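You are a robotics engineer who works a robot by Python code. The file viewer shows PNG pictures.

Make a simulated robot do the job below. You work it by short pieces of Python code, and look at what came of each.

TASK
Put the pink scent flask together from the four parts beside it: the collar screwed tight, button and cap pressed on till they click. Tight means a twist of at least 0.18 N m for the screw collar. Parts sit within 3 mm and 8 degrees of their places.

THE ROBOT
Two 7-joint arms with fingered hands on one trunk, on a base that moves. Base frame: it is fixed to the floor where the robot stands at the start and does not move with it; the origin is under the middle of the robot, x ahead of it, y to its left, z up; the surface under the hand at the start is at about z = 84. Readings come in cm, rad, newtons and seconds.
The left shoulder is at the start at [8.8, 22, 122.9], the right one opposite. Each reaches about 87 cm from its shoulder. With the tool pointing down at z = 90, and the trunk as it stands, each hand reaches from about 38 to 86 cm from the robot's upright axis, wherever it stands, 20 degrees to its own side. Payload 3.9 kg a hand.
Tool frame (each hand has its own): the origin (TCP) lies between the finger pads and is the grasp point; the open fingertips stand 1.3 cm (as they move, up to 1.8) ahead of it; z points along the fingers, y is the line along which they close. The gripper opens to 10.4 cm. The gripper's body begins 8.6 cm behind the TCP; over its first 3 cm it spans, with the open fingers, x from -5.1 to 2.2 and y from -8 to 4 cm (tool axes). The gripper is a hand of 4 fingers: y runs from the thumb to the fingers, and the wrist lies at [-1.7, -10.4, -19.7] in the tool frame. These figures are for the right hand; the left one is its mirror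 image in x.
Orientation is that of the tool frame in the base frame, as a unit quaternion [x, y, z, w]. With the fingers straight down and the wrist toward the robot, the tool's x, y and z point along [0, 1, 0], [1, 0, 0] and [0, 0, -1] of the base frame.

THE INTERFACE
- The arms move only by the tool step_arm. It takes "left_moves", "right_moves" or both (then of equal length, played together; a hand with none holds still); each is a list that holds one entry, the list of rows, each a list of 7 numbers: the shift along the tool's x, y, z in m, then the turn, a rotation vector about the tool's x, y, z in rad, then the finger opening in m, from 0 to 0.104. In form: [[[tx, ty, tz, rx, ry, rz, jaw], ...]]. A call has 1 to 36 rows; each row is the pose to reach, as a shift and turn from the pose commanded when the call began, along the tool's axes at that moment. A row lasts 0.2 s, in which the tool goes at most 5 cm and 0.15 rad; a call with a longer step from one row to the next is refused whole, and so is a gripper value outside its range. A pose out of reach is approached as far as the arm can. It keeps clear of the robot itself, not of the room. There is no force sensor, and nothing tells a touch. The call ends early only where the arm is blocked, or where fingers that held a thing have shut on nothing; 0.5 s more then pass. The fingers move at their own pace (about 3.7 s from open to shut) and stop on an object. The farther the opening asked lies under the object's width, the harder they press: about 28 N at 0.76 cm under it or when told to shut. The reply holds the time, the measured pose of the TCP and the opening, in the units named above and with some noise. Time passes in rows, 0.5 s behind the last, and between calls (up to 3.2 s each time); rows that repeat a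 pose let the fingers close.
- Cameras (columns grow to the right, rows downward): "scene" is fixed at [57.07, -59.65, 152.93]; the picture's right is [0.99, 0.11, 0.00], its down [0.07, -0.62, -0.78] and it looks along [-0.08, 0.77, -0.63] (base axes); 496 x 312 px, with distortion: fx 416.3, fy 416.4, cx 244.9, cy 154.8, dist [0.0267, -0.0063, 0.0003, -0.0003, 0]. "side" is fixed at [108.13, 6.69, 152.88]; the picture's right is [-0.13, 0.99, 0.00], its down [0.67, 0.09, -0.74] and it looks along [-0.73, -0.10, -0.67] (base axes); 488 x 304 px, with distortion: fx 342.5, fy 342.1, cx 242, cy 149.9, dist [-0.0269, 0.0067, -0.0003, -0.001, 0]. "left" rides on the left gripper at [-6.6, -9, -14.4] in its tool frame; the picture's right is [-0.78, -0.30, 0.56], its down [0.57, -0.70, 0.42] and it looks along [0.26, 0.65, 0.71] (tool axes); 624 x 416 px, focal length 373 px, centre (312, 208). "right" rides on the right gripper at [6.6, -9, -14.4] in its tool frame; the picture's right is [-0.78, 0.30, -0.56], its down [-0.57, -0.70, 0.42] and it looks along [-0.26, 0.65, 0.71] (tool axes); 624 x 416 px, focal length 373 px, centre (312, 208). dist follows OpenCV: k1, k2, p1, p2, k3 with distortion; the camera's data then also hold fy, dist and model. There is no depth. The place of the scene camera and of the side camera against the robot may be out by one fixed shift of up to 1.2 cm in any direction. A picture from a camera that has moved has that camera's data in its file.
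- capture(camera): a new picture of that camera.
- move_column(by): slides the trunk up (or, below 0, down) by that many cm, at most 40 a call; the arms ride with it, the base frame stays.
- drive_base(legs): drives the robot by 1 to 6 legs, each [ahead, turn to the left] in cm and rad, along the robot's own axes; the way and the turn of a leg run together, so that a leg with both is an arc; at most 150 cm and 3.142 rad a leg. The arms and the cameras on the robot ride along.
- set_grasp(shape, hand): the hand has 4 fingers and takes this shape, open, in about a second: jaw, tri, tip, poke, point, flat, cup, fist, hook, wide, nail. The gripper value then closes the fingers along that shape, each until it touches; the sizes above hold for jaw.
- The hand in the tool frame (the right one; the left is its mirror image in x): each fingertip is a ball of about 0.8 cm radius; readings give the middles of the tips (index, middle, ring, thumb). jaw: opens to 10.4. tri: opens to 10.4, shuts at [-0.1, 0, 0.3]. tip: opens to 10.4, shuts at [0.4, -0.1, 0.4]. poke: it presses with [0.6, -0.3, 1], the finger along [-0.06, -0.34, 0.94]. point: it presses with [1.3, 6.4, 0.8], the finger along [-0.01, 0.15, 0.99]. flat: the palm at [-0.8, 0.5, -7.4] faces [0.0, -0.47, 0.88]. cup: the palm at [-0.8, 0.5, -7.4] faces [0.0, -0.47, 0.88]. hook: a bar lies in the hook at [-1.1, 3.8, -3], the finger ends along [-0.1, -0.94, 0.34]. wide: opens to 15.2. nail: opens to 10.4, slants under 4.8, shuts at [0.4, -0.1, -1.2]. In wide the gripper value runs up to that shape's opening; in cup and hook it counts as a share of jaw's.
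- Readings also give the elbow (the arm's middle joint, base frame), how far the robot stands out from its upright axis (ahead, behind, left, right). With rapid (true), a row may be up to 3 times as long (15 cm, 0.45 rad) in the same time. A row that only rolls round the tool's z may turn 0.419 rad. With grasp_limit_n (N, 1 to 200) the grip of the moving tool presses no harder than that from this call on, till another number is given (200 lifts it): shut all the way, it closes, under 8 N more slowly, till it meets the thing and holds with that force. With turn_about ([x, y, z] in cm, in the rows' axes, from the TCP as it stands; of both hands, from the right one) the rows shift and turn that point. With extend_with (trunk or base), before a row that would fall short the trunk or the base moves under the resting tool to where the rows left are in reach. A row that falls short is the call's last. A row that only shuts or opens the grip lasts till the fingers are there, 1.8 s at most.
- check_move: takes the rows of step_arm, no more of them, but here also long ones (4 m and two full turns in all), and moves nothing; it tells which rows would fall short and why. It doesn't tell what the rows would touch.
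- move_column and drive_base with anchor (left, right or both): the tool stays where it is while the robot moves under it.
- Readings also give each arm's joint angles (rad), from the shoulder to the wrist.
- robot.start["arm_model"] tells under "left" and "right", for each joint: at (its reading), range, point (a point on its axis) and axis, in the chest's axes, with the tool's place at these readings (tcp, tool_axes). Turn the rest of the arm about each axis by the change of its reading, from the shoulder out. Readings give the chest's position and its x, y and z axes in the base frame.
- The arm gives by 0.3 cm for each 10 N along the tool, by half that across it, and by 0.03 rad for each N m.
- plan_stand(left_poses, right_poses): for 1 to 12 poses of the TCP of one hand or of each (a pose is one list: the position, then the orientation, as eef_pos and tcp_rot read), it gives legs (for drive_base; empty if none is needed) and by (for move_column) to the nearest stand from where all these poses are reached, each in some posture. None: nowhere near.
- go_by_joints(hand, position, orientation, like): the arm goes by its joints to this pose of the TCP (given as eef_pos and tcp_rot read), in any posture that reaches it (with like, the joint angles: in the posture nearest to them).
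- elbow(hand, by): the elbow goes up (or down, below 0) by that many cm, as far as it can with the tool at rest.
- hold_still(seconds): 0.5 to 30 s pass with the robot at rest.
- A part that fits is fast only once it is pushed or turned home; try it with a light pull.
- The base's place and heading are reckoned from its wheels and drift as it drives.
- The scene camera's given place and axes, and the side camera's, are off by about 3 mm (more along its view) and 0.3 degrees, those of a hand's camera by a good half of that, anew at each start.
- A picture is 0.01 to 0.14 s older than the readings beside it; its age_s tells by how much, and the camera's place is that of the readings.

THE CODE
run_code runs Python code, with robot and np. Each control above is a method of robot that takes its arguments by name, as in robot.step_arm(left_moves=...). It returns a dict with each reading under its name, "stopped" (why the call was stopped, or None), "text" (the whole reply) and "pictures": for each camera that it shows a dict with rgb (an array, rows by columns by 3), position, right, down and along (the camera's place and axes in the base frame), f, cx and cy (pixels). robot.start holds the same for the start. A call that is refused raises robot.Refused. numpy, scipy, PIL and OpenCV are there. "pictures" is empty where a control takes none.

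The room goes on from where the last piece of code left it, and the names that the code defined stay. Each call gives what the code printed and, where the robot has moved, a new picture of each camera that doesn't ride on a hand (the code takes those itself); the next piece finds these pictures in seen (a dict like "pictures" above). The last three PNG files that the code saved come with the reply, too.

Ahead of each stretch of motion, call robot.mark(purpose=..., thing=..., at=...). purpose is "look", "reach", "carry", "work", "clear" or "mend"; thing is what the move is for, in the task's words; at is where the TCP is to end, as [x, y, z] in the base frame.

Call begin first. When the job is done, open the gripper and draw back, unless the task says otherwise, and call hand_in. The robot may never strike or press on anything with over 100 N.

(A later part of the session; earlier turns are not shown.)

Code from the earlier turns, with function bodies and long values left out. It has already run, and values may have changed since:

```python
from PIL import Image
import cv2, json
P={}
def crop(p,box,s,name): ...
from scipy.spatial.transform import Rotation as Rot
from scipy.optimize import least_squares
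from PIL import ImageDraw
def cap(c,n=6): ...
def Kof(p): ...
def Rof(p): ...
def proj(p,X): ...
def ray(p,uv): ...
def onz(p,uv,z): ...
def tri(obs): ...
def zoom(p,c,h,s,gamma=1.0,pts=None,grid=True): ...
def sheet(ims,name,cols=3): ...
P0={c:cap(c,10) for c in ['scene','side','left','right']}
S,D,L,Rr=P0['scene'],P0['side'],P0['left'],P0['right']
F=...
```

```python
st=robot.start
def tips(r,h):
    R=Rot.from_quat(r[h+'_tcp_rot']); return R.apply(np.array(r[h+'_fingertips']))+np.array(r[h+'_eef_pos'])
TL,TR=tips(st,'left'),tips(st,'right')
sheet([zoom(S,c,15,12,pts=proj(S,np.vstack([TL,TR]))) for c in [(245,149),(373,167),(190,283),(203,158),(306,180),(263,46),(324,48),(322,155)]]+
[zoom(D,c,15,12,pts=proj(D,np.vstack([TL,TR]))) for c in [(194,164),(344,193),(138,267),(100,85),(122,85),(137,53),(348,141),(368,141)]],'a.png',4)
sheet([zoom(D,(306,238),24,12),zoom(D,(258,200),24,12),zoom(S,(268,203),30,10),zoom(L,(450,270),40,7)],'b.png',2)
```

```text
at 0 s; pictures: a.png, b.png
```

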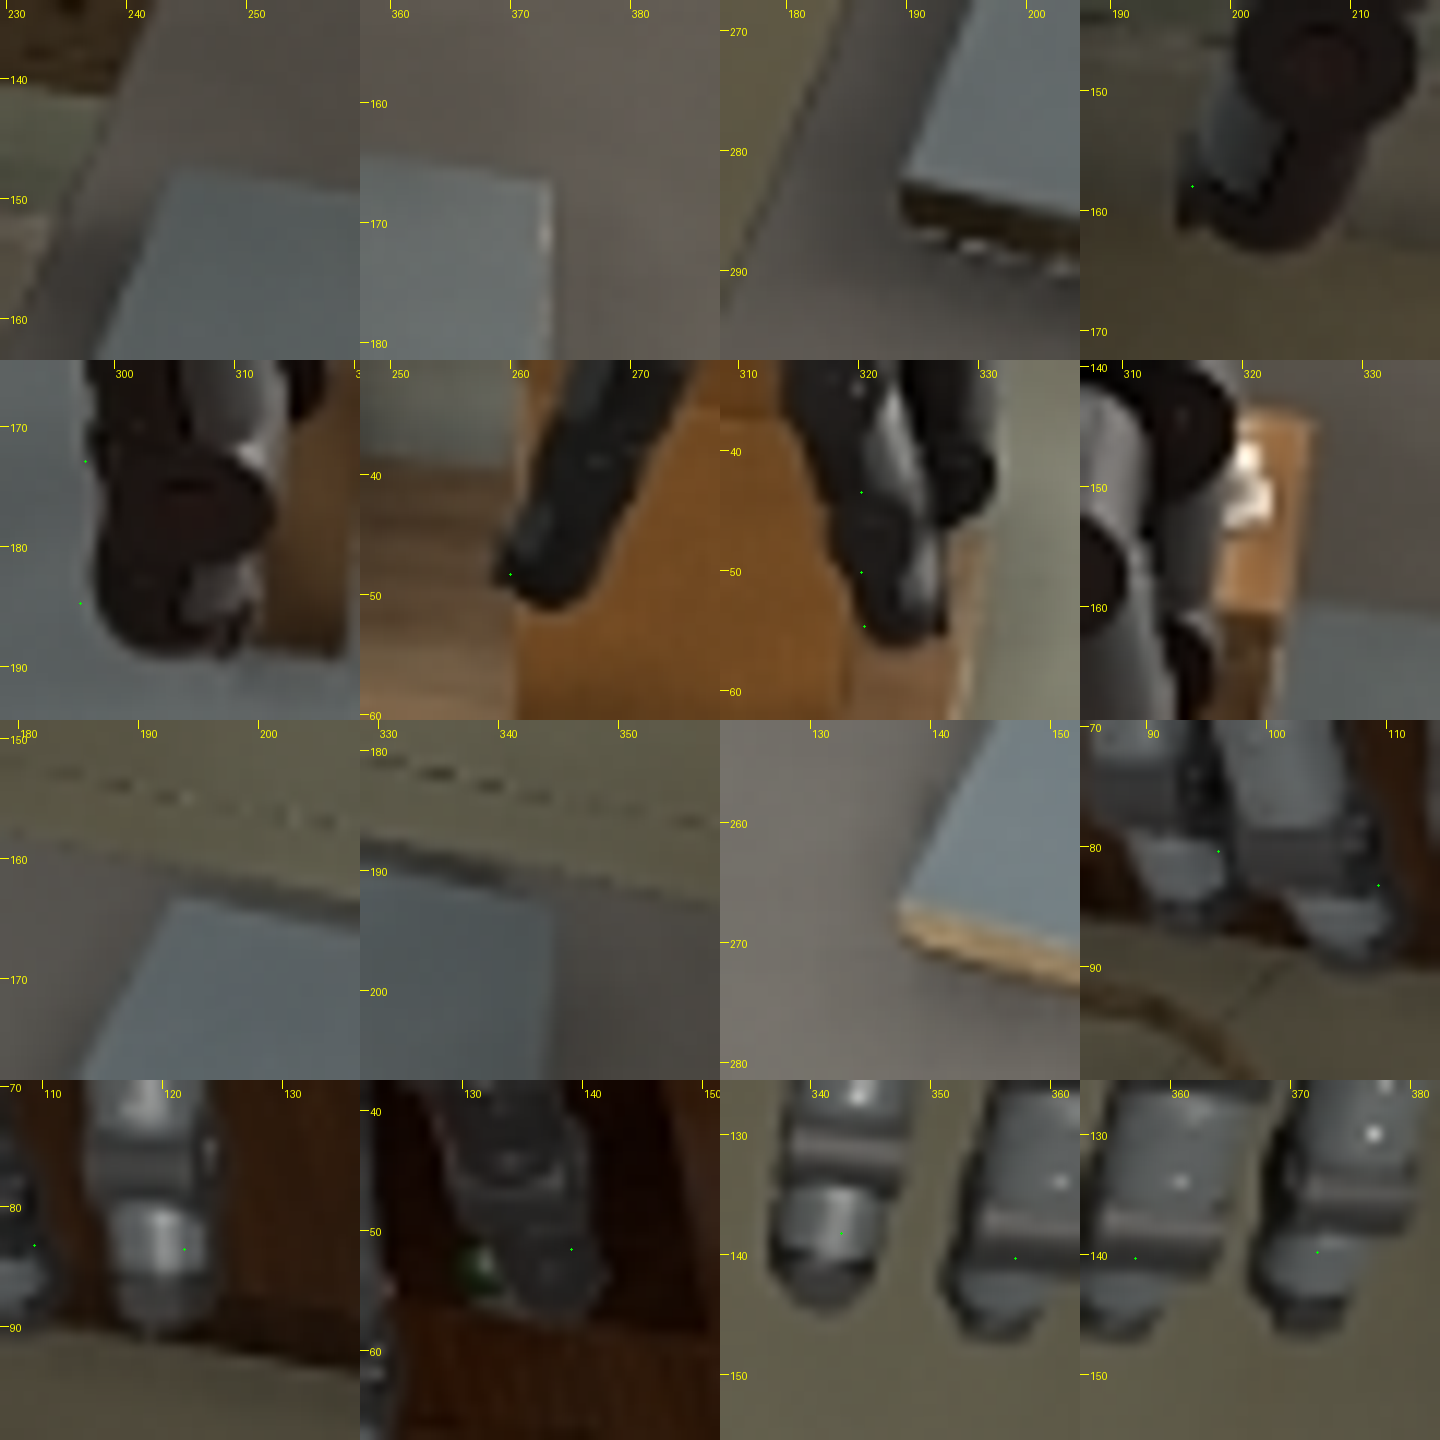

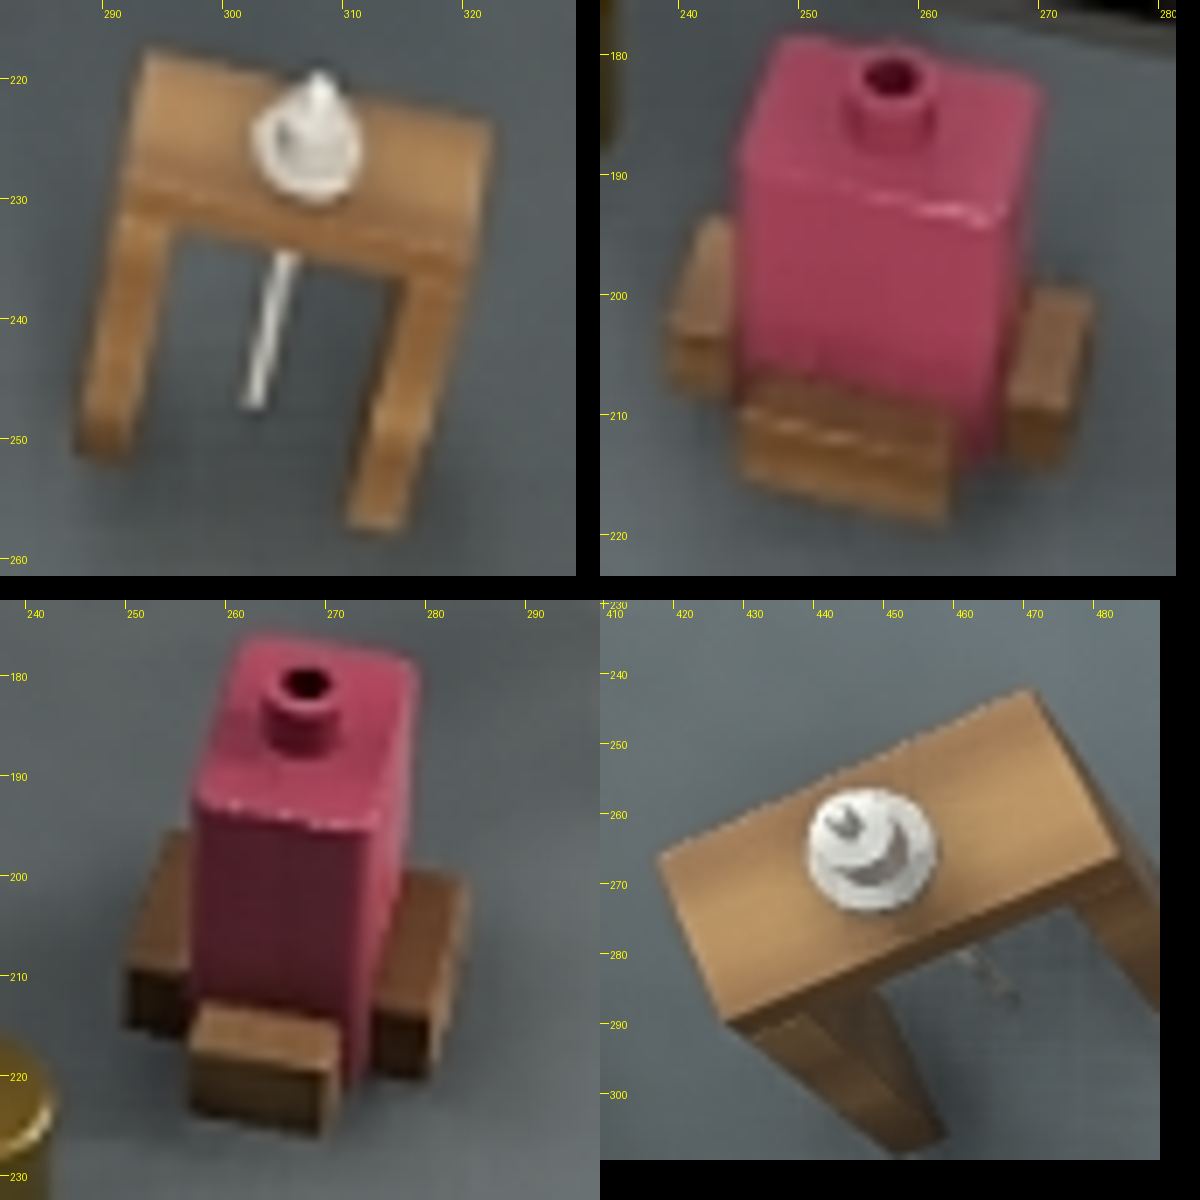

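```python
for c in P0: P0[c]['cam']=c
OBS=[] # (name, pic, uv, sigma)
def add(p,d,s=0.4):
    for k,uv in d.items(): OBS.append((k,p,np.array(uv,float),s))
add(S,dict(neck=(268.1,180.75),cap=(233.8,222.2),collar=(288.5,264.9),button=(363.0,267.3),stem=(320.4,147.2),m1=(243.7,147.5),m2=(373.2,166.7),m3=(189.75,282.2),r2=(326.2,144.5),r4=(323.8,160.7)),.3)
add(D,dict(neck=(257.8,182.0),cap=(227.9,172.3),collar=(192.6,212.0),button=(182.7,267.2),stem=(308.2,220.3),m3=(192.8,163.3),m1=(344.75,193.1),m4=(137.25,266.75),r3=(293.6,217.6),r1=(322.6,223.75),r2=(321,233.75),r4=(291.7,227.3),tube=(302.6,247.1),flange=(307.1,225.7)),.3)
add(L,dict(r2=(417.6,266.4),r4=(470.8,242.1),r3=(483.4,265.6),r1=(427.6,289.6),tube=(468.5,286.4),m2=(376.5,229.5),stem=(443.2,259.8),flange=(448.3,265.2)),.4)
add(L,dict(button=(622,110.3)),1.)
add(Rr,dict(m4=(206,231.5),collar=(87.75,274.7),button=(148,189.7)),.4)
KN={'Rth0':TR[3],'Rri0':TR[2],'Rin0':TR[0],'Lth0':TL[3],'Lin0':TL[0]}
add(S,dict(Rth0=(203.2,157.2),Rri0=(305.5,182.4),Lth0=(263.5,47.4),Lin0=(323.25,52.5)),.7)
add(D,dict(Rin0=(120.1,85.9),Rth0=(137.6,53.9),Lin0=(341.2,140.2)),.7)
CAL={c:np.zeros(6) for c in P0}; CAL['shift']=np.zeros(3)
def corr(p,cal=None):
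    cal=cal or CAL
    e=cal[p['cam']]; q=dict(p); R=Rof(p)
    q['position']=np.array(p['position'])+R.T@e[:3]+(cal['shift'] if p['cam'] in('scene','side') else 0)
    R2=Rot.from_rotvec(e[3:]).as_matrix()@R
    q['right'],q['down'],q['along']=R2
    return q
def fproj(p,X):
    Xc=Rof(p)@(X-p['position']); x,y=Xc[:2]/Xc[2]
    if 'dist' in p:
        k1,k2,p1,p2,k3=p['dist']; r2=x*x+y*y; g=1+k1*r2+k2*r2*r2
        x,y=x*g+2*p1*x*y+p2*(r2+2*x*x), y*g+p1*(r2+2*y*y)+2*p2*x*y
    return np.array([p['f']*x+p['cx'],p.get('fy',p['f'])*y+p['cy']])
PT={}
def bundle(show=True):
    global CAL
    names=sorted({o[0] for o in OBS}); cams=['scene','side','left','right']
    x0=[np.zeros(27)]
    for n in names:
        x0.append(KN[n] if n in KN else tri([(o[1],o[2]) for o in OBS if o[0]==n])[0])
    def unpack(x):
        cal={c:x[6*i:6*i+6] for i,c in enumerate(cams)}; cal['shift']=x[24:27]
        return cal,{n:x[27+3*i:30+3*i] for i,n in enumerate(names)}
    def res(x):
        cal,pt=unpack(x); out=[]; cache={}
        for n,p,uv,s in OBS:
            if id(p) not in cache: cache[id(p)]=corr(p,cal)
            out.append((fproj(cache[id(p)],pt[n])-uv)/s)
        for c in cams:
            k=1 if c in('scene','side') else .55
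            out.append(cal[c]/(k*np.array([.2,.2,.35,.004,.004,.004])))
        out.append(cal['shift']/.7)
        for n in KN:
            if n in pt: out.append((pt[n]-KN[n])/.07)
        zs=np.array([pt[m][2] for m in['m1','m2','m3','m4']]); out.append((zs-zs.mean())/.02)
        zs=np.array([pt[m][2] for m in['r1','r2','r3','r4']]); out.append((zs-zs.mean())/.02)
        return np.concatenate(out)
    sol=least_squares(res,np.concatenate(x0))
    cal,pt=unpack(sol.x); CAL=cal; PT.update(pt)
    cov=np.linalg.inv(sol.jac.T@sol.jac); _,sd=unpack(np.sqrt(np.diag(cov)))
    if show:
        print('cost',sol.cost,len(sol.fun)-len(sol.x))
        for k in cal: print(k,np.round(cal[k],4))
        for n in names: print(n,np.round(pt[n],2),np.round(sd[n],2),[ (o[1]['cam'],list(np.round(fproj(corr(o[1]),pt[n])-o[2],1))) for o in OBS if o[0]==n and np.abs(fproj(corr(o[1]),pt[n])-o[2]).max()>1.5*o[3]])
np.set_printoptions(suppress=True,precision=3)
bundle()
```

```text
cost 34.22921171187495 49
scene [-0.184 -0.032 -0.057  0.001  0.001 -0.003]
side [-0.008  0.135 -0.203 -0.004 -0.003 -0.003]
left [-0.024 -0.037 -0.168 -0.     0.001  0.   ]
right [ 0.033  0.035  0.011  0.    -0.001  0.001]
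shift [-0.547 -0.041 -0.228]
Lin0 [ 63.66  17.4  116.81] [0.06 0.06 0.06] []
Lth0 [ 51.7   18.64 117.  ] [0.06 0.07 0.07] []
Rin0 [ 59.18 -21.   121.3 ] [0.07 0.06 0.07] []
Rri0 [ 59.25 -25.68 121.65] [0.06 0.07 0.06] []
Rth0 [ 47.3  -22.18 121.46] [0.06 0.06 0.06] []
button [ 73.18 -10.16  87.18] [0.09 0.09 0.15] []
cap [48.1  -4.59 90.57] [0.1  0.1  0.16] []
collar [ 59.25 -11.35  87.56] [0.08 0.08 0.15] []
flange [65.01 14.57 94.65] [0.09 0.1  0.14] []
m1 [46.88 25.58 85.73] [0.13 0.16 0.16] [('side', [np.float64(0.1), np.float64(-0.5)])]
m2 [79.33 21.05 85.74] [0.13 0.13 0.16] [('scene', [np.float64(-0.0), np.float64(0.5)])]
m3 [ 41.21 -15.75  85.73] [0.12 0.1  0.16] []
m4 [ 73.58 -20.17  85.73] [0.11 0.1  0.16] []
neck [54.29  3.5  94.81] [0.09 0.1  0.14] []
r1 [64.   17.67 94.59] [0.09 0.1  0.12] []
r2 [66.66 17.3  94.61] [0.09 0.1  0.12] []
r3 [63.19 11.84 94.59] [0.09 0.09 0.12] []
r4 [65.86 11.47 94.6 ] [0.08 0.09 0.12] []
stem [65.03 14.54 96.2 ] [0.08 0.09 0.12] [('scene', [np.float64(-0.4), np.float64(-1.1)]), ('side', [np.float64(-0.2), np.float64(0.9)])]
tube [65.02 14.57 86.76] [0.09 0.1  0.17] []
at 0 s; pictures: none, as the robot has not moved
```

```python
def circ(c,r,z,n=40):
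    a=np.linspace(0,2*np.pi,n,endpoint=False); return np.c_[c[0]+r*np.cos(a),c[1]+r*np.sin(a),np.full(n,z)]
def ov(p,c,prof,h=14,s=16,gamma=1.):
    q=corr(p); X=np.vstack([circ(c,r,z) for r,z in prof]); uv=proj(q,X)
    return zoom(p,uv.mean(0),h,s,pts=uv,gamma=gamma)
ZM=85.73
pump=[(.9,94.6),(.9,94.75),(.53,94.75),(.53,95.65),(.18,95.65),(.18,96.35)]
ims=[ov(p,PT['flange'],pump,gamma=2) for p in(S,D,L)]
ims+=[ov(p,PT['collar'],[(1.4,ZM),(1.4,87.56),(.6,87.56)],h=16,s=14) for p in(S,D,Rr)]
ims+=[ov(p,PT['button'],[(.7,ZM),(.7,87.18)]) for p in(S,D,Rr)]
sheet(ims,'a.png')
ims=[ov(p,PT['cap'],[(1.75,ZM),(1.75,90.5)],h=18,s=14) for p in(S,D)]
ims+=[ov(p,PT['neck'],[(.8,93.6),(.8,94.81),(.5,94.81)],h=14,s=18) for p in(S,D)]
sheet(ims,'b.png',2)
```

```text
at 0 s; pictures: a.png, b.png
```

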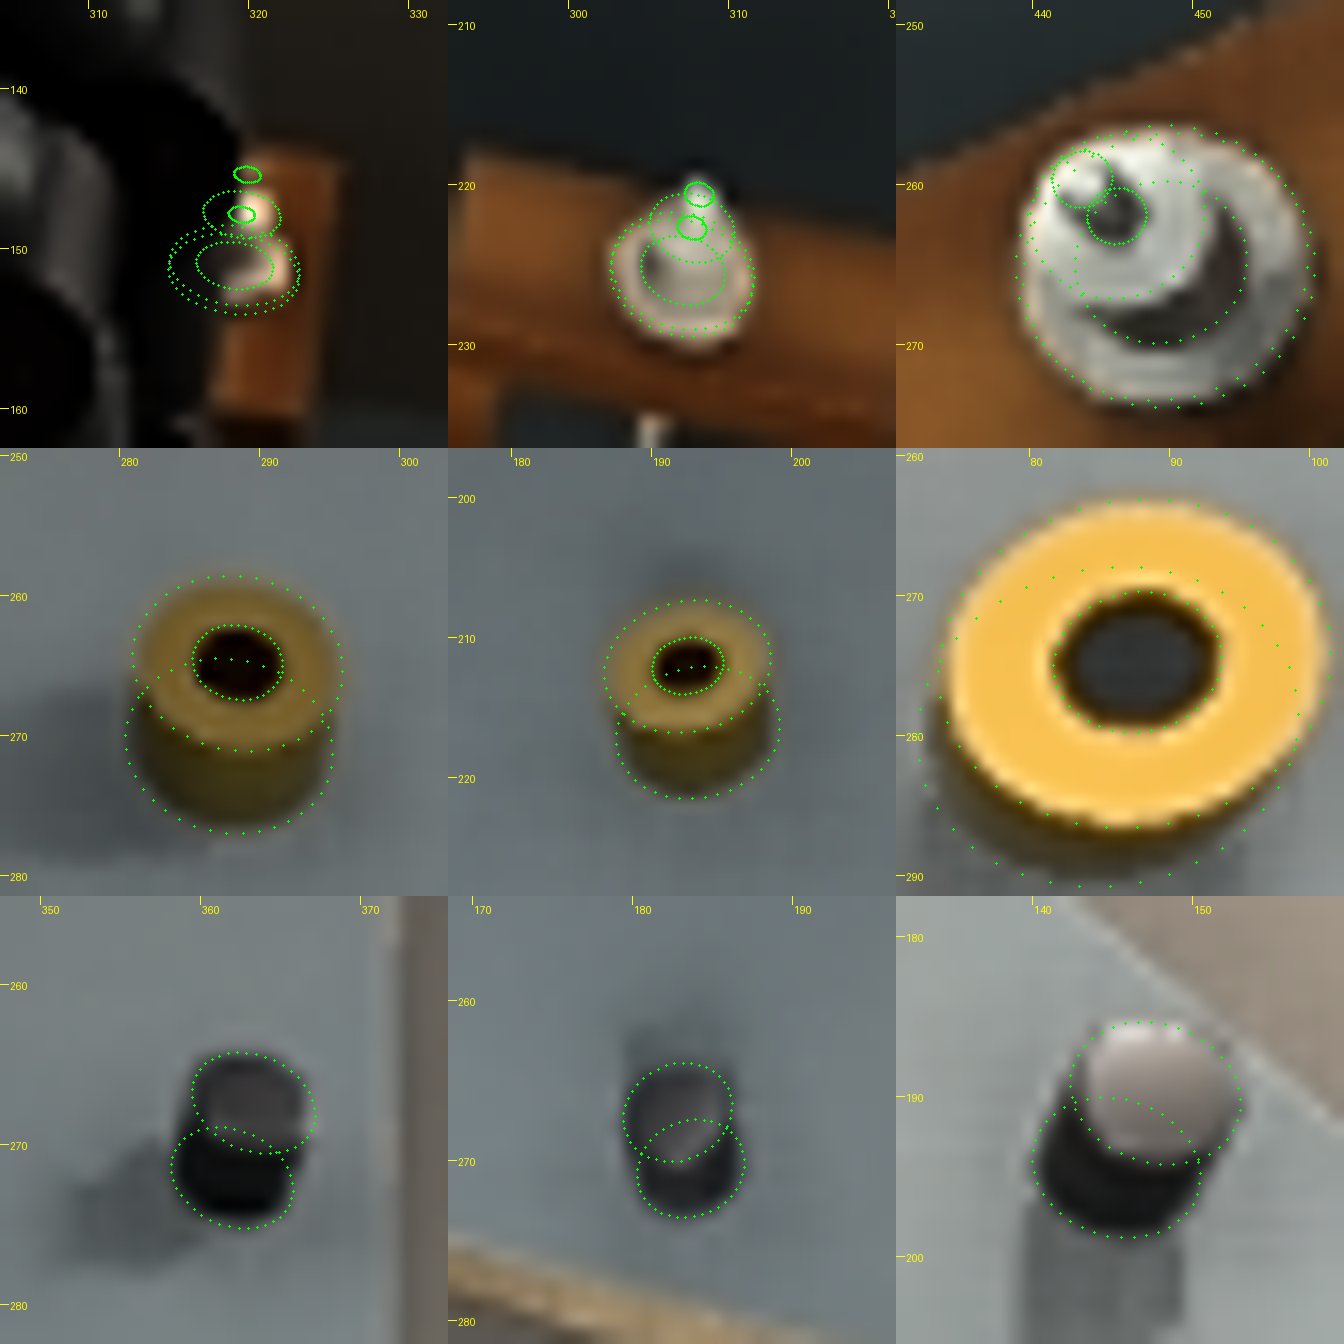

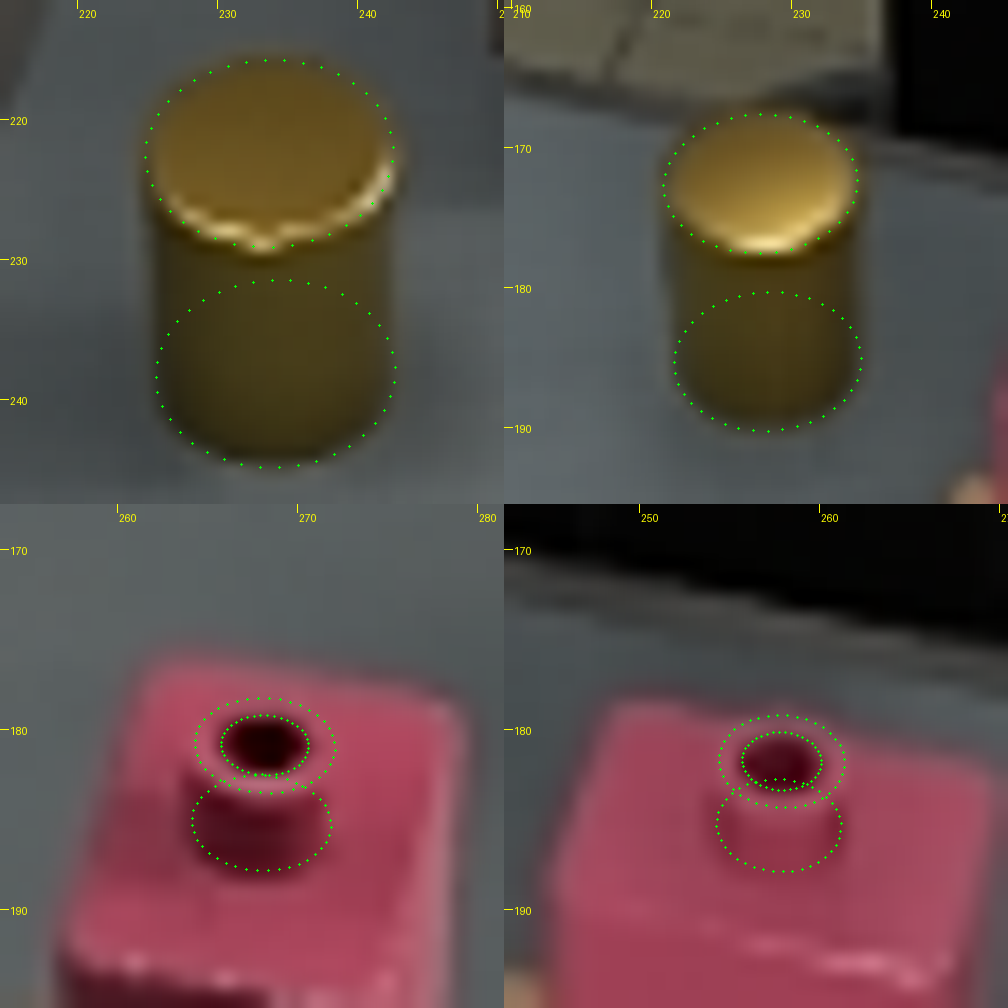

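```python
OBS[:]=[o for o in OBS if not(o[0]=='stem' and o[1] is S)]
bundle(False); print({k:PT[k] for k in['stem','flange','neck','collar','button','cap','tube','m1','r1']})
for i in range(4):
    r=robot.capture(camera='left'); p=r['pictures']['left']; print(list(r.keys()),p['position'],p['right'])
def Ry(deg):
    a=np.radians(deg); return Rot.from_matrix(np.array([[-np.sin(a),np.cos(a),0],[np.cos(a),np.sin(a),0],[0,0,-1]]).T)
CMD={h:[np.array(st[h+'_eef_pos'],float),Ry(0),10.4] for h in('left','right')}
def row(h,pos,R,g):
    p0,R0,_=CMD[h]
    return [float(v) for v in np.r_[R0.inv().apply(np.array(pos)-p0)/100,(R0.inv()*R).as_rotvec(),g/100]]
def chk(h,poses):
    r=robot.check_move(**{h+'_moves':[[row(h,p,Ry(y) if np.isscalar(y) else y,5) for p,y in poses]]}); print(r['text']); return r
nk=PT['neck']; co=PT['collar']
r=chk('right',[([co[0],co[1],100],90),([co[0],co[1],87],90),([co[0],co[1],100],90),([nk[0],nk[1],100],90)]+[([nk[0],nk[1],95],y) for y in range(90,240,15)])
print(r.keys())
r=chk('right',[([co[0],co[1],100],90),([co[0],co[1],87],90),([co[0],co[1],100],90),([nk[0],nk[1],100],90)]+[([nk[0],nk[1],95],y) for y in range(90,-180,-15)])
```

```text
{'stem': array([64.964, 14.587, 96.462]), 'flange': array([65.006, 14.594, 94.694]), 'neck': array([54.295,  3.491, 94.781]), 'collar': array([ 59.251, -11.35 ,  87.507]), 'button': array([ 73.199, -10.158,  87.129]), 'cap': array([48.113, -4.598, 90.534]), 'tube': array([65.028, 14.598, 86.793]), 'm1': array([46.879, 25.583, 85.676]), 'r1': array([64.005, 17.694, 94.607])}
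['stopped', 'text', 'taken', 'pictures'] [ 48.8   11.95 131.51] [-0.297 -0.776 -0.557]
['stopped', 'text', 'taken', 'pictures'] [ 48.8   11.95 131.51] [-0.297 -0.776 -0.557]
['stopped', 'text', 'taken', 'pictures'] [ 48.8   11.95 131.51] [-0.297 -0.776 -0.557]
['stopped', 'text', 'taken', 'pictures'] [ 48.8   11.95 131.51] [-0.297 -0.776 -0.557]
right hand would fall short: row 1, 2, 3, 4, 5, 6, 7, 8, 9, 10, 11, 12, 13, 14 (row 1: joint 7 at its end (1 is at the shoulder); short by 16.7 cm and 1.047 rad; another posture of the arm reaches the last pose; with extend_with the robot looks for a place from which the rows are in reach)
right fingertips at the last pose, as now bent (base frame): [[50.9, -1.5, 94.8], [49.2, 0.1, 94.7], [47.6, 1.8, 95.1], [58.5, 7.8, 95.0]]
dict_keys(['stopped', 'text', 'right hand would fall short', 'right fingertips at the last pose, as now bent (base frame)', 'pictures'])
right hand would fall short: row 1, 2, 3, 4, 5, 6, 7, 18, 19, 20, 21, 22 (row 1: joint 7 at its end (1 is at the shoulder); short by 16.7 cm and 1.047 rad; another posture of the arm reaches the last pose; with extend_with the robot looks for a place from which the rows are in reach)
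right fingertips at the last pose, as now bent (base frame): [[48.9, 0.8, 94.8], [48.2, 3.0, 94.7], [47.7, 5.4, 95.1], [60.1, 5.1, 95.0]]
at 0 s; pictures: scene, side
```

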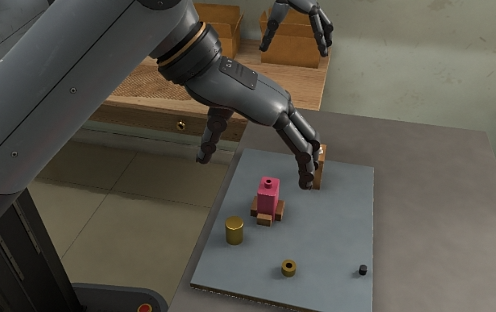

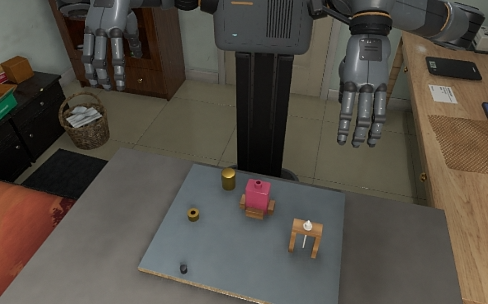

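```python
AM=st['arm_model']
def fk(h,q,chest=np.array([0,0,121.9]),full=False):
    m=AM[h]; R=np.eye(3); t=np.zeros(3); pts=[]
    for i in range(7):
        a=np.array(m['axis'][i]); p=np.array(m['point'][i])
        pts.append(R@p+t+chest)
        Ri=Rot.from_rotvec(a/np.linalg.norm(a)*(q[i]-m['at'][i])).as_matrix()
        t=R@(p-Ri@p)+t; R=R@Ri
    out=(R@np.array(m['tcp'])+t+chest, Rot.from_matrix(R@np.array(m['tool_axes']).T))
    return out+(pts,) if full else out
def ik(h,pos,R,q0,chest=np.array([0,0,121.9])):
    rg=np.array(AM[h]['range']); lo,hi=rg[:,0]+.05,rg[:,1]-.05
    def f(q):
        p,Rq=fk(h,q,chest); return np.r_[p-pos,30*(R.inv()*Rq).as_rotvec(),.05*(q-q0)]
    s=least_squares(f,np.clip(q0,lo+1e-3,hi-1e-3),bounds=(lo,hi)); return s.x,np.linalg.norm(s.fun[:6])
for h,q0,y0 in [('right',np.array([1.038,1.335,-.372,1.847,1.32,-1.64,.64]),0),('right',np.array(AM['right']['at']),0),('left',np.array(AM['left']['at']),0)]:
    for sg in(1,-1):
        q=q0
        for y in range(0,sg*241,sg*20):
            q,e=ik(h,np.array([nk[0],nk[1],95.]),Ry(y),q)
            if y%40==0 or e>.1: print(h,y,np.round(q,2),round(e,2),np.round(fk(h,q,full=True)[2][3]))
            if e>.1: break
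def chk(h,poses):
    r=robot.check_move(**{h+'_moves':[[row(h,p,Ry(y) if np.isscalar(y) else y,5) for p,y in poses]]}); print(r['text'].split('\n')[0]); return r
pu=PT['flange']
for sg in(1,-1):
    chk('left',[([pu[0],pu[1],105],0),([pu[0],pu[1],96],0),([nk[0],nk[1],105],0)]+[([nk[0],nk[1],95],y) for y in range(0,sg*240,sg*15)])
```

```text
right 0 [ 0.93  0.53 -1.13  1.93  0.43 -1.6   1.4 ] 0.0 [ 32. -31. 108.]
right 40 [ 0.93  0.72 -1.09  1.98  0.75 -1.14  0.72] 0.0 [ 31. -36. 111.]
right 80 [ 0.99  0.71 -0.98  1.8   1.37 -1.07 -0.26] 0.0 [ 33. -35. 112.]
right 120 [ 1.1   0.51 -0.91  1.42  1.74 -1.44 -1.1 ] 0.0 [ 35. -29. 113.]
right 160 [ 1.29  0.26 -0.96  1.01  1.8  -1.85 -1.78] 0.0 [ 37. -20. 116.]
right 200 [ 1.57  0.09 -1.43  0.74  2.01 -1.96 -2.51] 0.0 [ 37. -13. 122.]
right 240 [ 1.61  0.16 -1.54  1.09  1.8  -1.96 -2.95] 0.83 [ 37. -15. 123.]
right 0 [ 0.93  0.53 -1.13  1.93  0.43 -1.6   1.4 ] 0.0 [ 32. -31. 108.]
right -40 [ 1.14  0.38 -1.26  1.73  0.64 -1.96  2.11] 0.0 [ 36. -25. 112.]
right -80 [ 1.52  0.28 -1.5   1.43  1.35 -1.96  2.83] 0.0 [ 38. -19. 121.]
right -120 [ 2.05 -0.16 -2.39  0.85  2.72 -1.65  2.95] 0.0 [ 32.  -5. 130.]
right -140 [ 1.71 -0.28 -2.52  0.21  2.8  -1.96  2.95] 4.93 [ 32.  -5. 120.]
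right 0 [ 1.03  0.57 -0.93  1.74 -2.56  1.54 -1.99] 0.0 [ 34. -31. 112.]
right 40 [ 0.96  0.71 -0.9   1.69 -2.17  1.11 -2.79] 0.0 [ 32. -35. 112.]
right 60 [ 1.63  0.86 -1.75  1.67 -1.57  0.5  -2.95] 2.95 [ 35. -34. 129.]
right 0 [ 1.03  0.57 -0.93  1.74 -2.56  1.54 -1.99] 0.0 [ 34. -31. 112.]
right -40 [ 1.12  0.35 -0.96  1.52 -2.66  1.96 -1.42] 0.0 [ 36. -24. 112.]
right -80 [ 1.51  0.23 -1.37  1.04 -2.    1.96 -0.71] 0.0 [ 38. -17. 121.]
right -120 [ 1.64  0.06 -1.71  0.56 -1.37  1.96 -0.3 ] 0.0 [ 36. -12. 123.]
right -160 [ 1.62 -0.01 -2.13  0.28 -0.64  1.96  0.15] 0.0 [ 36. -11. 120.]
right -200 [ 1.61  0.29 -1.96  0.66 -0.48  1.62  0.82] 0.0 [ 38. -19. 123.]
right -240 [ 1.62  0.61 -1.92  1.14 -0.41  1.08  1.39] 0.0 [ 37. -27. 126.]
left 0 [ 0.9   0.78 -1.13  2.08  0.49 -1.5   1.4 ] 0.0 [ 30.  37. 111.]
left 40 [ 1.01  0.56 -1.19  1.91  0.57 -1.96  2.03] 0.0 [ 34.  31. 111.]
left 80 [ 1.45  0.5  -1.49  1.66  1.31 -1.96  2.83] 0.0 [ 38.  26. 122.]
left 100 [ 1.54  0.39 -1.54  1.37  1.56 -1.96  2.95] 2.52 [ 38.  22. 123.]
left 0 [ 0.9   0.78 -1.13  2.08  0.49 -1.5   1.4 ] 0.0 [ 30.  37. 111.]
left -40 [ 0.91  0.97 -1.1   2.09  0.85 -1.01  0.67] 0.0 [ 29.  41. 114.]
left -80 [ 0.96  0.92 -0.98  1.88  1.52 -1.02 -0.38] 0.0 [ 30.  40. 115.]
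left -120 [ 1.07  0.7  -0.92  1.52  1.84 -1.45 -1.17] 0.0 [ 34.  34. 114.]
left -160 [ 1.22  0.48 -0.99  1.2   1.87 -1.85 -1.8 ] 0.0 [ 37.  27. 116.]
left -200 [ 1.47  0.38 -1.37  1.09  1.96 -1.96 -2.44] 0.0 [ 38.  22. 121.]
left -240 [ 1.56  0.39 -1.53  1.33  1.76 -1.96 -2.95] 0.24 [ 38.  22. 123.]
left hand would fall short: row 13, 14, 15, 16, 17 (row 13: the arm would meet the robot's body; short by 0.0 cm and 0.175 rad; another posture of the arm reaches the last pose; with extend_with the robot looks for a place from which the rows are in reach)
left hand would fall short: row 17, 18, 19 (row 17: the arm would meet the robot's body; short by 0.0 cm and 0.716 rad; another posture of the arm reaches the last pose; with extend_with the robot looks for a place from which the rows are in reach)
at 0 s; pictures: scene, side
```

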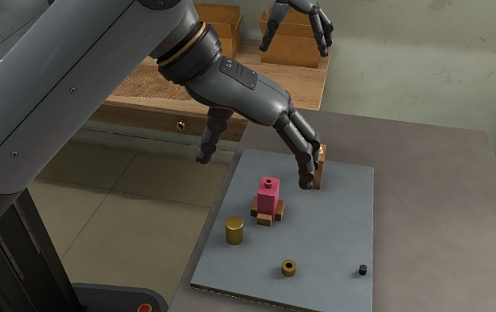

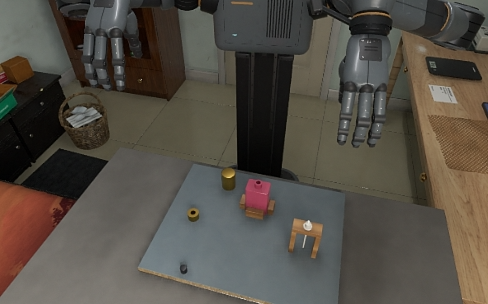

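```python
from scipy.interpolate import PchipInterpolator
LOG=[]; LAST={'r':st}
def show(r,hands):
    if r['stopped']: print('STOPPED',r['stopped'])
    for h in hands:
        p=np.array(r[h+'_eef_pos']);R=Rot.from_quat(r[h+'_tcp_rot'])
        print(h,'t',r['time_s'],'pos',p,'d',np.round(p-CMD[h][0],2),'drot(base)',np.round((R*CMD[h][1].inv()).as_rotvec(),4),'gap',r[h+'_finger_gap'],'\n   tips',r[h+'_fingertips'],'q',r[h+'_joint angles'])
    ex=[k for k in r if k not in st]
    if ex: print({k:r[k] for k in ex})
def send(quiet=False,**kw):
    hs=[h for h in('left','right') if h in kw]; args={k:v for k,v in kw.items() if k not in hs}
    n=max(len(kw[h]) for h in hs)
    for h in hs:
        ps=list(kw[h])+[kw[h][-1]]*(n-len(kw[h]))
        args[h+'_moves']=[[row(h,*p) for p in ps]]
    r=robot.step_arm(**args)
    for h in hs: CMD[h]=[np.array(kw[h][-1][0],float),kw[h][-1][1],kw[h][-1][2]]
    LAST['r']=r; LOG.append((r,{h:list(CMD[h]) for h in CMD}))
    if not quiet: show(r,hs)
    return r
def path(h,wps,v=3.0,w=.11,n=None,start=None):
    """smooth path through waypoints (pos,R,gap); v cm/row and w rad/row at most"""
    W=[start or CMD[h]]+list(wps); pos=np.array([x[0] for x in W],float); R0=W[0][1]
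    rv=np.array([(R0.inv()*x[1]).as_rotvec() for x in W]); g=np.array([x[2] for x in W],float)
    d=np.maximum(np.maximum(np.linalg.norm(np.diff(pos,axis=0),axis=1)/v,np.linalg.norm(np.diff(rv,axis=0),axis=1)/w),.05)
    s=np.r_[0,np.cumsum(d)]; f=PchipInterpolator(s,np.c_[pos,rv,g])
    n=n or max(2,int(np.ceil(s[-1]*1.33)))
    t=np.arange(1,n+1)/n; a=.25
    u=np.where(t<a,t*t/(2*a),np.where(t>1-a,1-a-(1-t)**2/(2*a),t-a/2))/(1-a)
    return [(x[:3],R0*Rot.from_rotvec(x[3:6]),float(np.clip(x[6],0,10.4))) for x in f(u*s[-1])]
def shot(c,n=4):
    p=cap(c,n); p['cam']=c; p['read']=LAST['r']; p['cmd']={h:list(CMD[h]) for h in CMD}; return p
RL=Ry(-8)
tgt=np.array([65.0,14.59,99.5])-RL.apply([0.1,0.15,0])
robot.mark(purpose='reach',thing='pump',at=[float(tgt[0]),float(tgt[1]),95.9])
r=robot.set_grasp(shape='tri',hand='left'); show(r,['left','right'])
r=send(left=path('left',[(tgt+[0,0,4],RL,3.6),(tgt,RL,2.8)],n=14))
L1=shot('left');S1=shot('scene');D1=shot('side')
T=tips(r,'left')
Image.fromarray(L1['rgb']).resize((1248,832),Image.BICUBIC).save('a.png')
sheet([zoom(p,proj(corr(p),tgt-[0,0,2]),30,10,pts=proj(corr(p),T)) for p in(S1,D1)],'b.png')
```

```text
left t 0.9 pos [ 57.75  18.62 117.08] d [-0.01  0.    0.  ] drot(base) [-0.001  0.001  0.   ] gap 10.39 
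   tips [[-1.2, 5.93, 0.27], [1.16, 5.97, 0.41], [3.05, -0.77, -4.77], [0.02, -6.05, 0.08]] q [1.061, 1.208, -0.639, 2.121, 1.136, -1.583, 1.03]
right t 0.9 pos [ 53.3  -22.2  121.65] d [0. 0. 0.] drot(base) [0.001 0.001 0.   ] gap 10.39 
   tips [[1.19, 5.88, 0.33], [-1.11, 5.95, 0.39], [-3.51, 5.9, 0.02], [0.01, -6.0, 0.16]] q [1.038, 1.335, -0.372, 1.847, -1.822, 1.644, -2.498]
left t 4.2 pos [65.1  14.38 99.59] d [ 0.26 -0.13  0.09] drot(base) [ 0.003  0.003 -0.001] gap 2.83 
   tips [[-0.89, 2.27, 0.44], [1.07, 2.22, 0.34], [3.01, -0.7, -5.52], [0.03, -2.29, 0.3]] q [0.929, 0.958, -0.923, 1.843, 0.808, -1.22, 0.911]
{"left joints allow a turn about the tool's z of": [2.094, -2.443]}
at 4 s; pictures: scene, side, a.png, b.png
```

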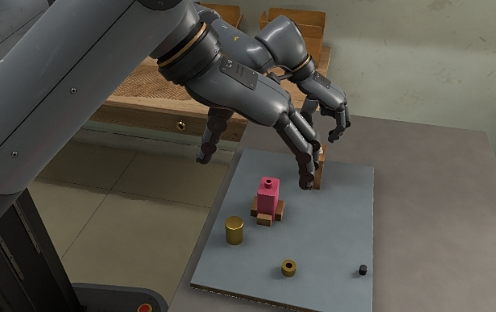

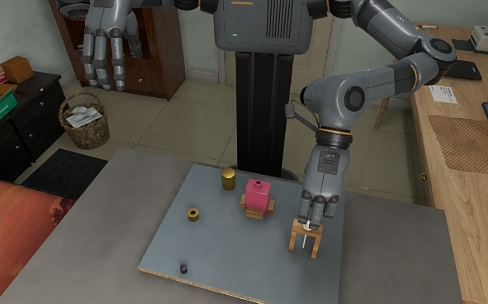

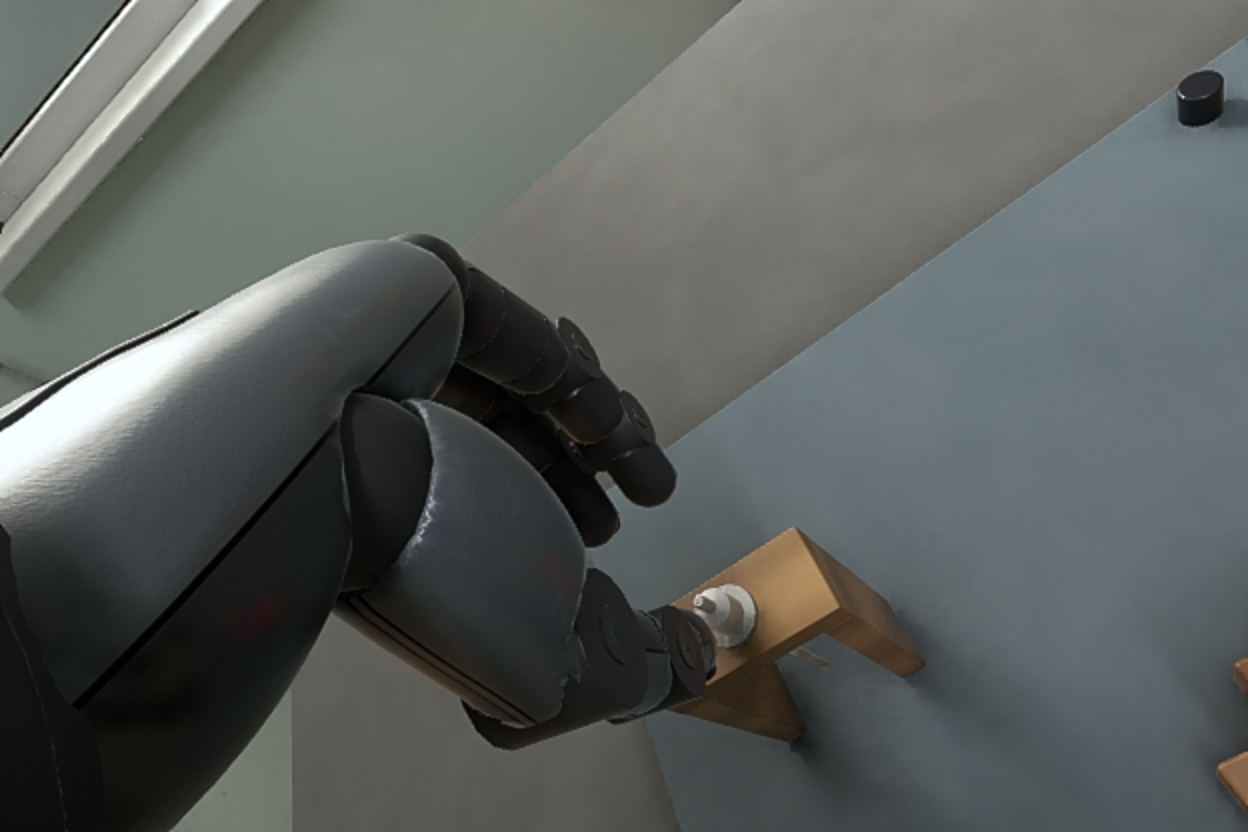

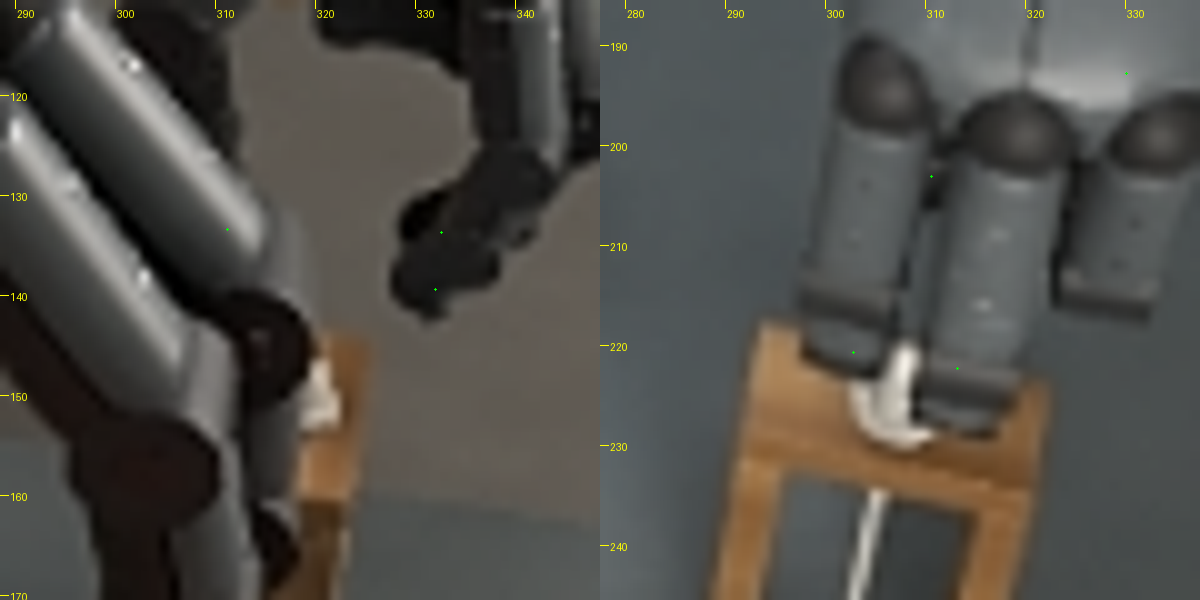

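```python
pump=[(.9,94.6),(.9,94.75),(.5,94.75),(.5,95.7),(.18,95.7),(.18,96.46)]
q=corr(L1)
allp=np.array([PT[k] for k in PT if k not in KN])
sheet([ov(L1,PT['flange'],pump,h=24,s=12),zoom(L1,(410,320),64,5,pts=proj(q,allp)),ov(L1,PT['button'],[(.7,85.68),(.7,87.13)],h=24,s=12),zoom(L1,(320,280),64,5,gamma=.5,pts=proj(q,T))],'a.png',2)
print(L1['position'], np.array(r['left_eef_pos'])+Rot.from_quat(r['left_tcp_rot']).apply([-6.6,-9,-14.4]))
print(L['position'], np.array(st['left_eef_pos'])+Rot.from_quat(st['left_tcp_rot']).apply([-6.6,-9,-14.4]))
print(r['text'])
print(fk('left',r['left_joint angles'],np.array(r['chest position']))[0])
```

```text
[ 55.18   9.2  113.92] [ 55.304   9.058 114.   ]
[ 48.8   11.95 131.51] [ 48.78   12.04  131.502]
time_s: 4.2
left_eef_pos: [65.1, 14.38, 99.59]
left_tcp_rot: [0.755, 0.656, 0.0, -0.002]
left_finger_gap: 2.83
left_shape: tri
left_fingertips: [[-0.89, 2.27, 0.44], [1.07, 2.22, 0.34], [3.01, -0.7, -5.52], [0.03, -2.29, 0.3]]
left_joint angles: [0.929, 0.958, -0.923, 1.843, 0.808, -1.22, 0.911]
left_elbow: [29.09, 41.08, 115.03]
right_eef_pos: [53.32, -22.22, 121.63]
right_tcp_rot: [0.707, 0.707, 0.0, -0.001]
right_finger_gap: 10.39
right_shape: jaw
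right_fingertips: [[1.19, 5.88, 0.33], [-1.11, 5.95, 0.39], [-3.51, 5.9, 0.02], [0.01, -6.0, 0.16]]
right_joint angles: [1.038, 1.335, -0.372, 1.847, -1.822, 1.642, -2.498]
right_elbow: [23.71, -46.66, 124.75]
left joints allow a turn about the tool's z of: [2.094, -2.443]
trunk travel left (down, up): [-67.2, 26.8]
robot x, y, heading: [-0.02, 0.29, -0.002]
stands out: [71.3, 23.5, 48.4, 54.5]
chest position: [0.04, -0.04, 121.92]
chest axes: [[1.0, 0.0, -0.0002], [0.0, 1.0, 0.0001], [0.0002, -0.0001, 1.0]]
[64.976 14.315 99.705]
at 4 s; pictures: a.png
```

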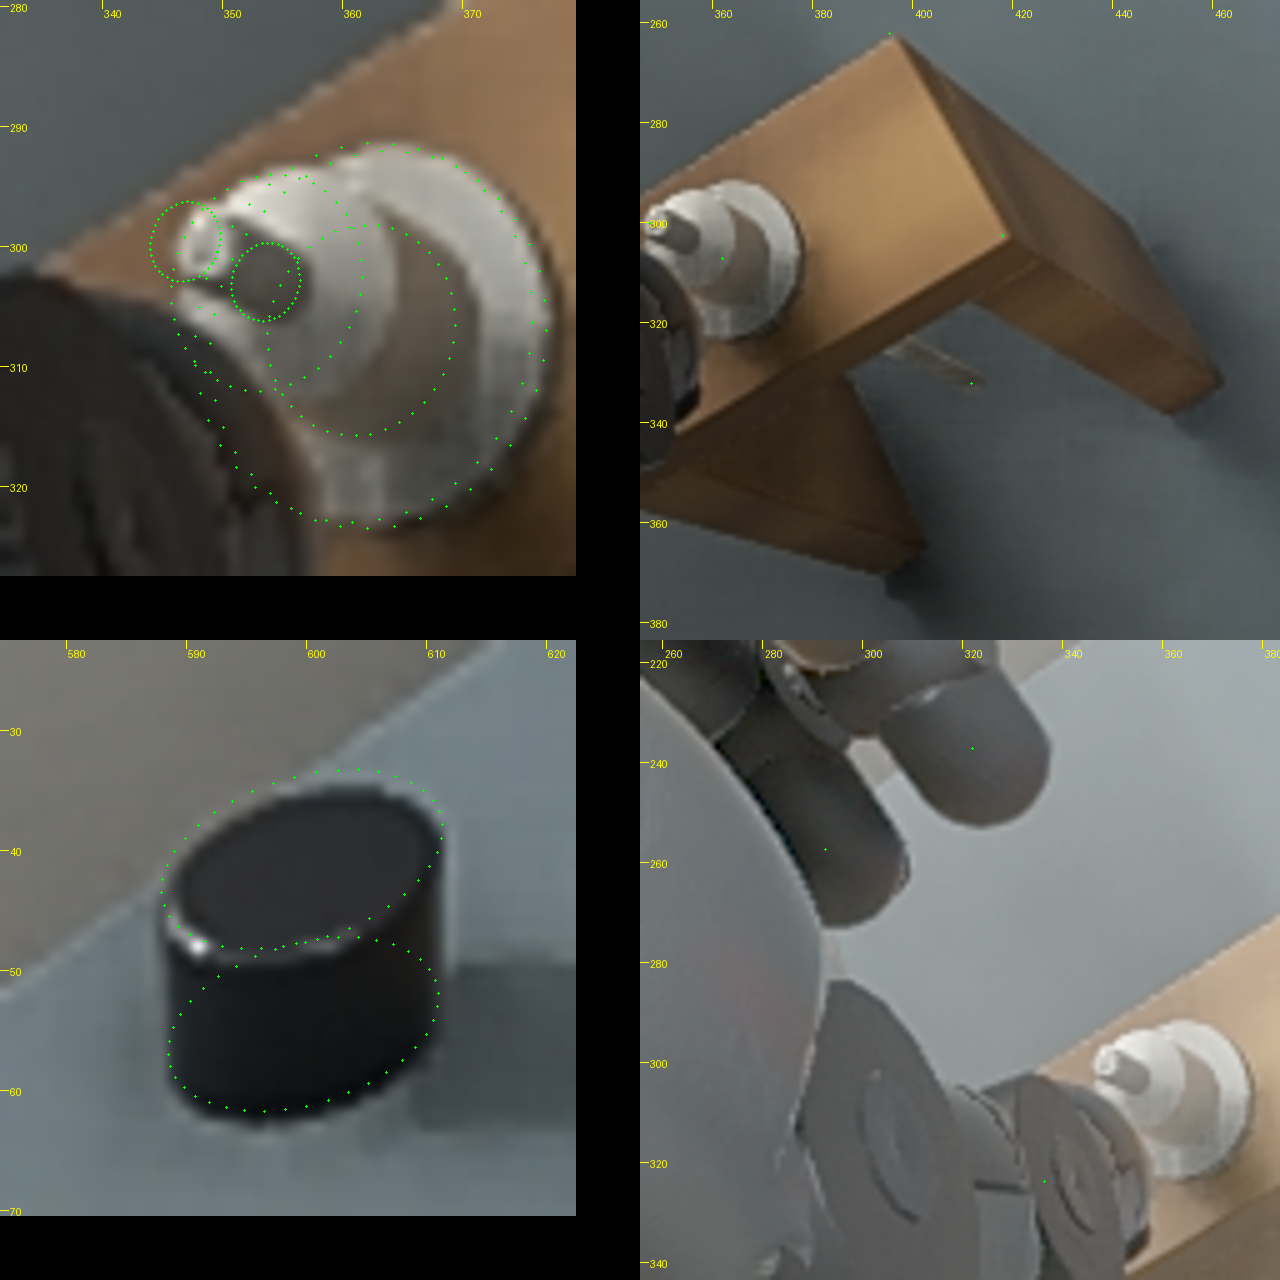

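```python
CIT={}
for h,p in(('left',L),('right',Rr)):
    Rt=Rot.from_quat(st[h+'_tcp_rot']); CIT[h]=(Rt.inv().apply(p['position']-np.array(st[h+'_eef_pos'])),Rt.inv()*Rot.from_matrix(Rof(p).T))
print(CIT['left'][0],CIT['right'][0]); print(CIT['left'][1].as_matrix().T,CIT['right'][1].as_matrix().T)
def tool(p):
    t,Rc=CIT[p['cam']]; Rt=Rot.from_matrix(Rof(p).T)*Rc.inv(); return p['position']-Rt.apply(t),Rt
def where(p):
    pos,R=tool(p); h=p['cam']; print(h,'settled',pos,'d',pos-CMD[h][0],'drot',np.round((R*CMD[h][1].inv()).as_rotvec()*1000,1),'mrad'); return pos,R
where(L1)
L1=shot('left'); where(L1)
sheet([ov(L1,PT['flange'],pump,h=24,s=12),zoom(L1,(410,300),44,8,pts=proj(corr(L1),allp))],'a.png',2)
```

```text
[ -6.69   -8.98  -14.408] [  6.621  -8.951 -14.638]
[[-0.775 -0.296  0.559]
 [ 0.573 -0.701  0.424]
 [ 0.267  0.648  0.713]] [[-0.776  0.296 -0.557]
 [-0.573 -0.701  0.425]
 [-0.265  0.648  0.714]]
left settled [64.964 14.529 99.468] d [ 0.126  0.018 -0.032] drot [-1.1  4.  -3.1] mrad
left settled [64.964 14.529 99.468] d [ 0.126  0.018 -0.032] drot [-1.1  4.  -3.1] mrad
at 4 s; pictures: a.png
```

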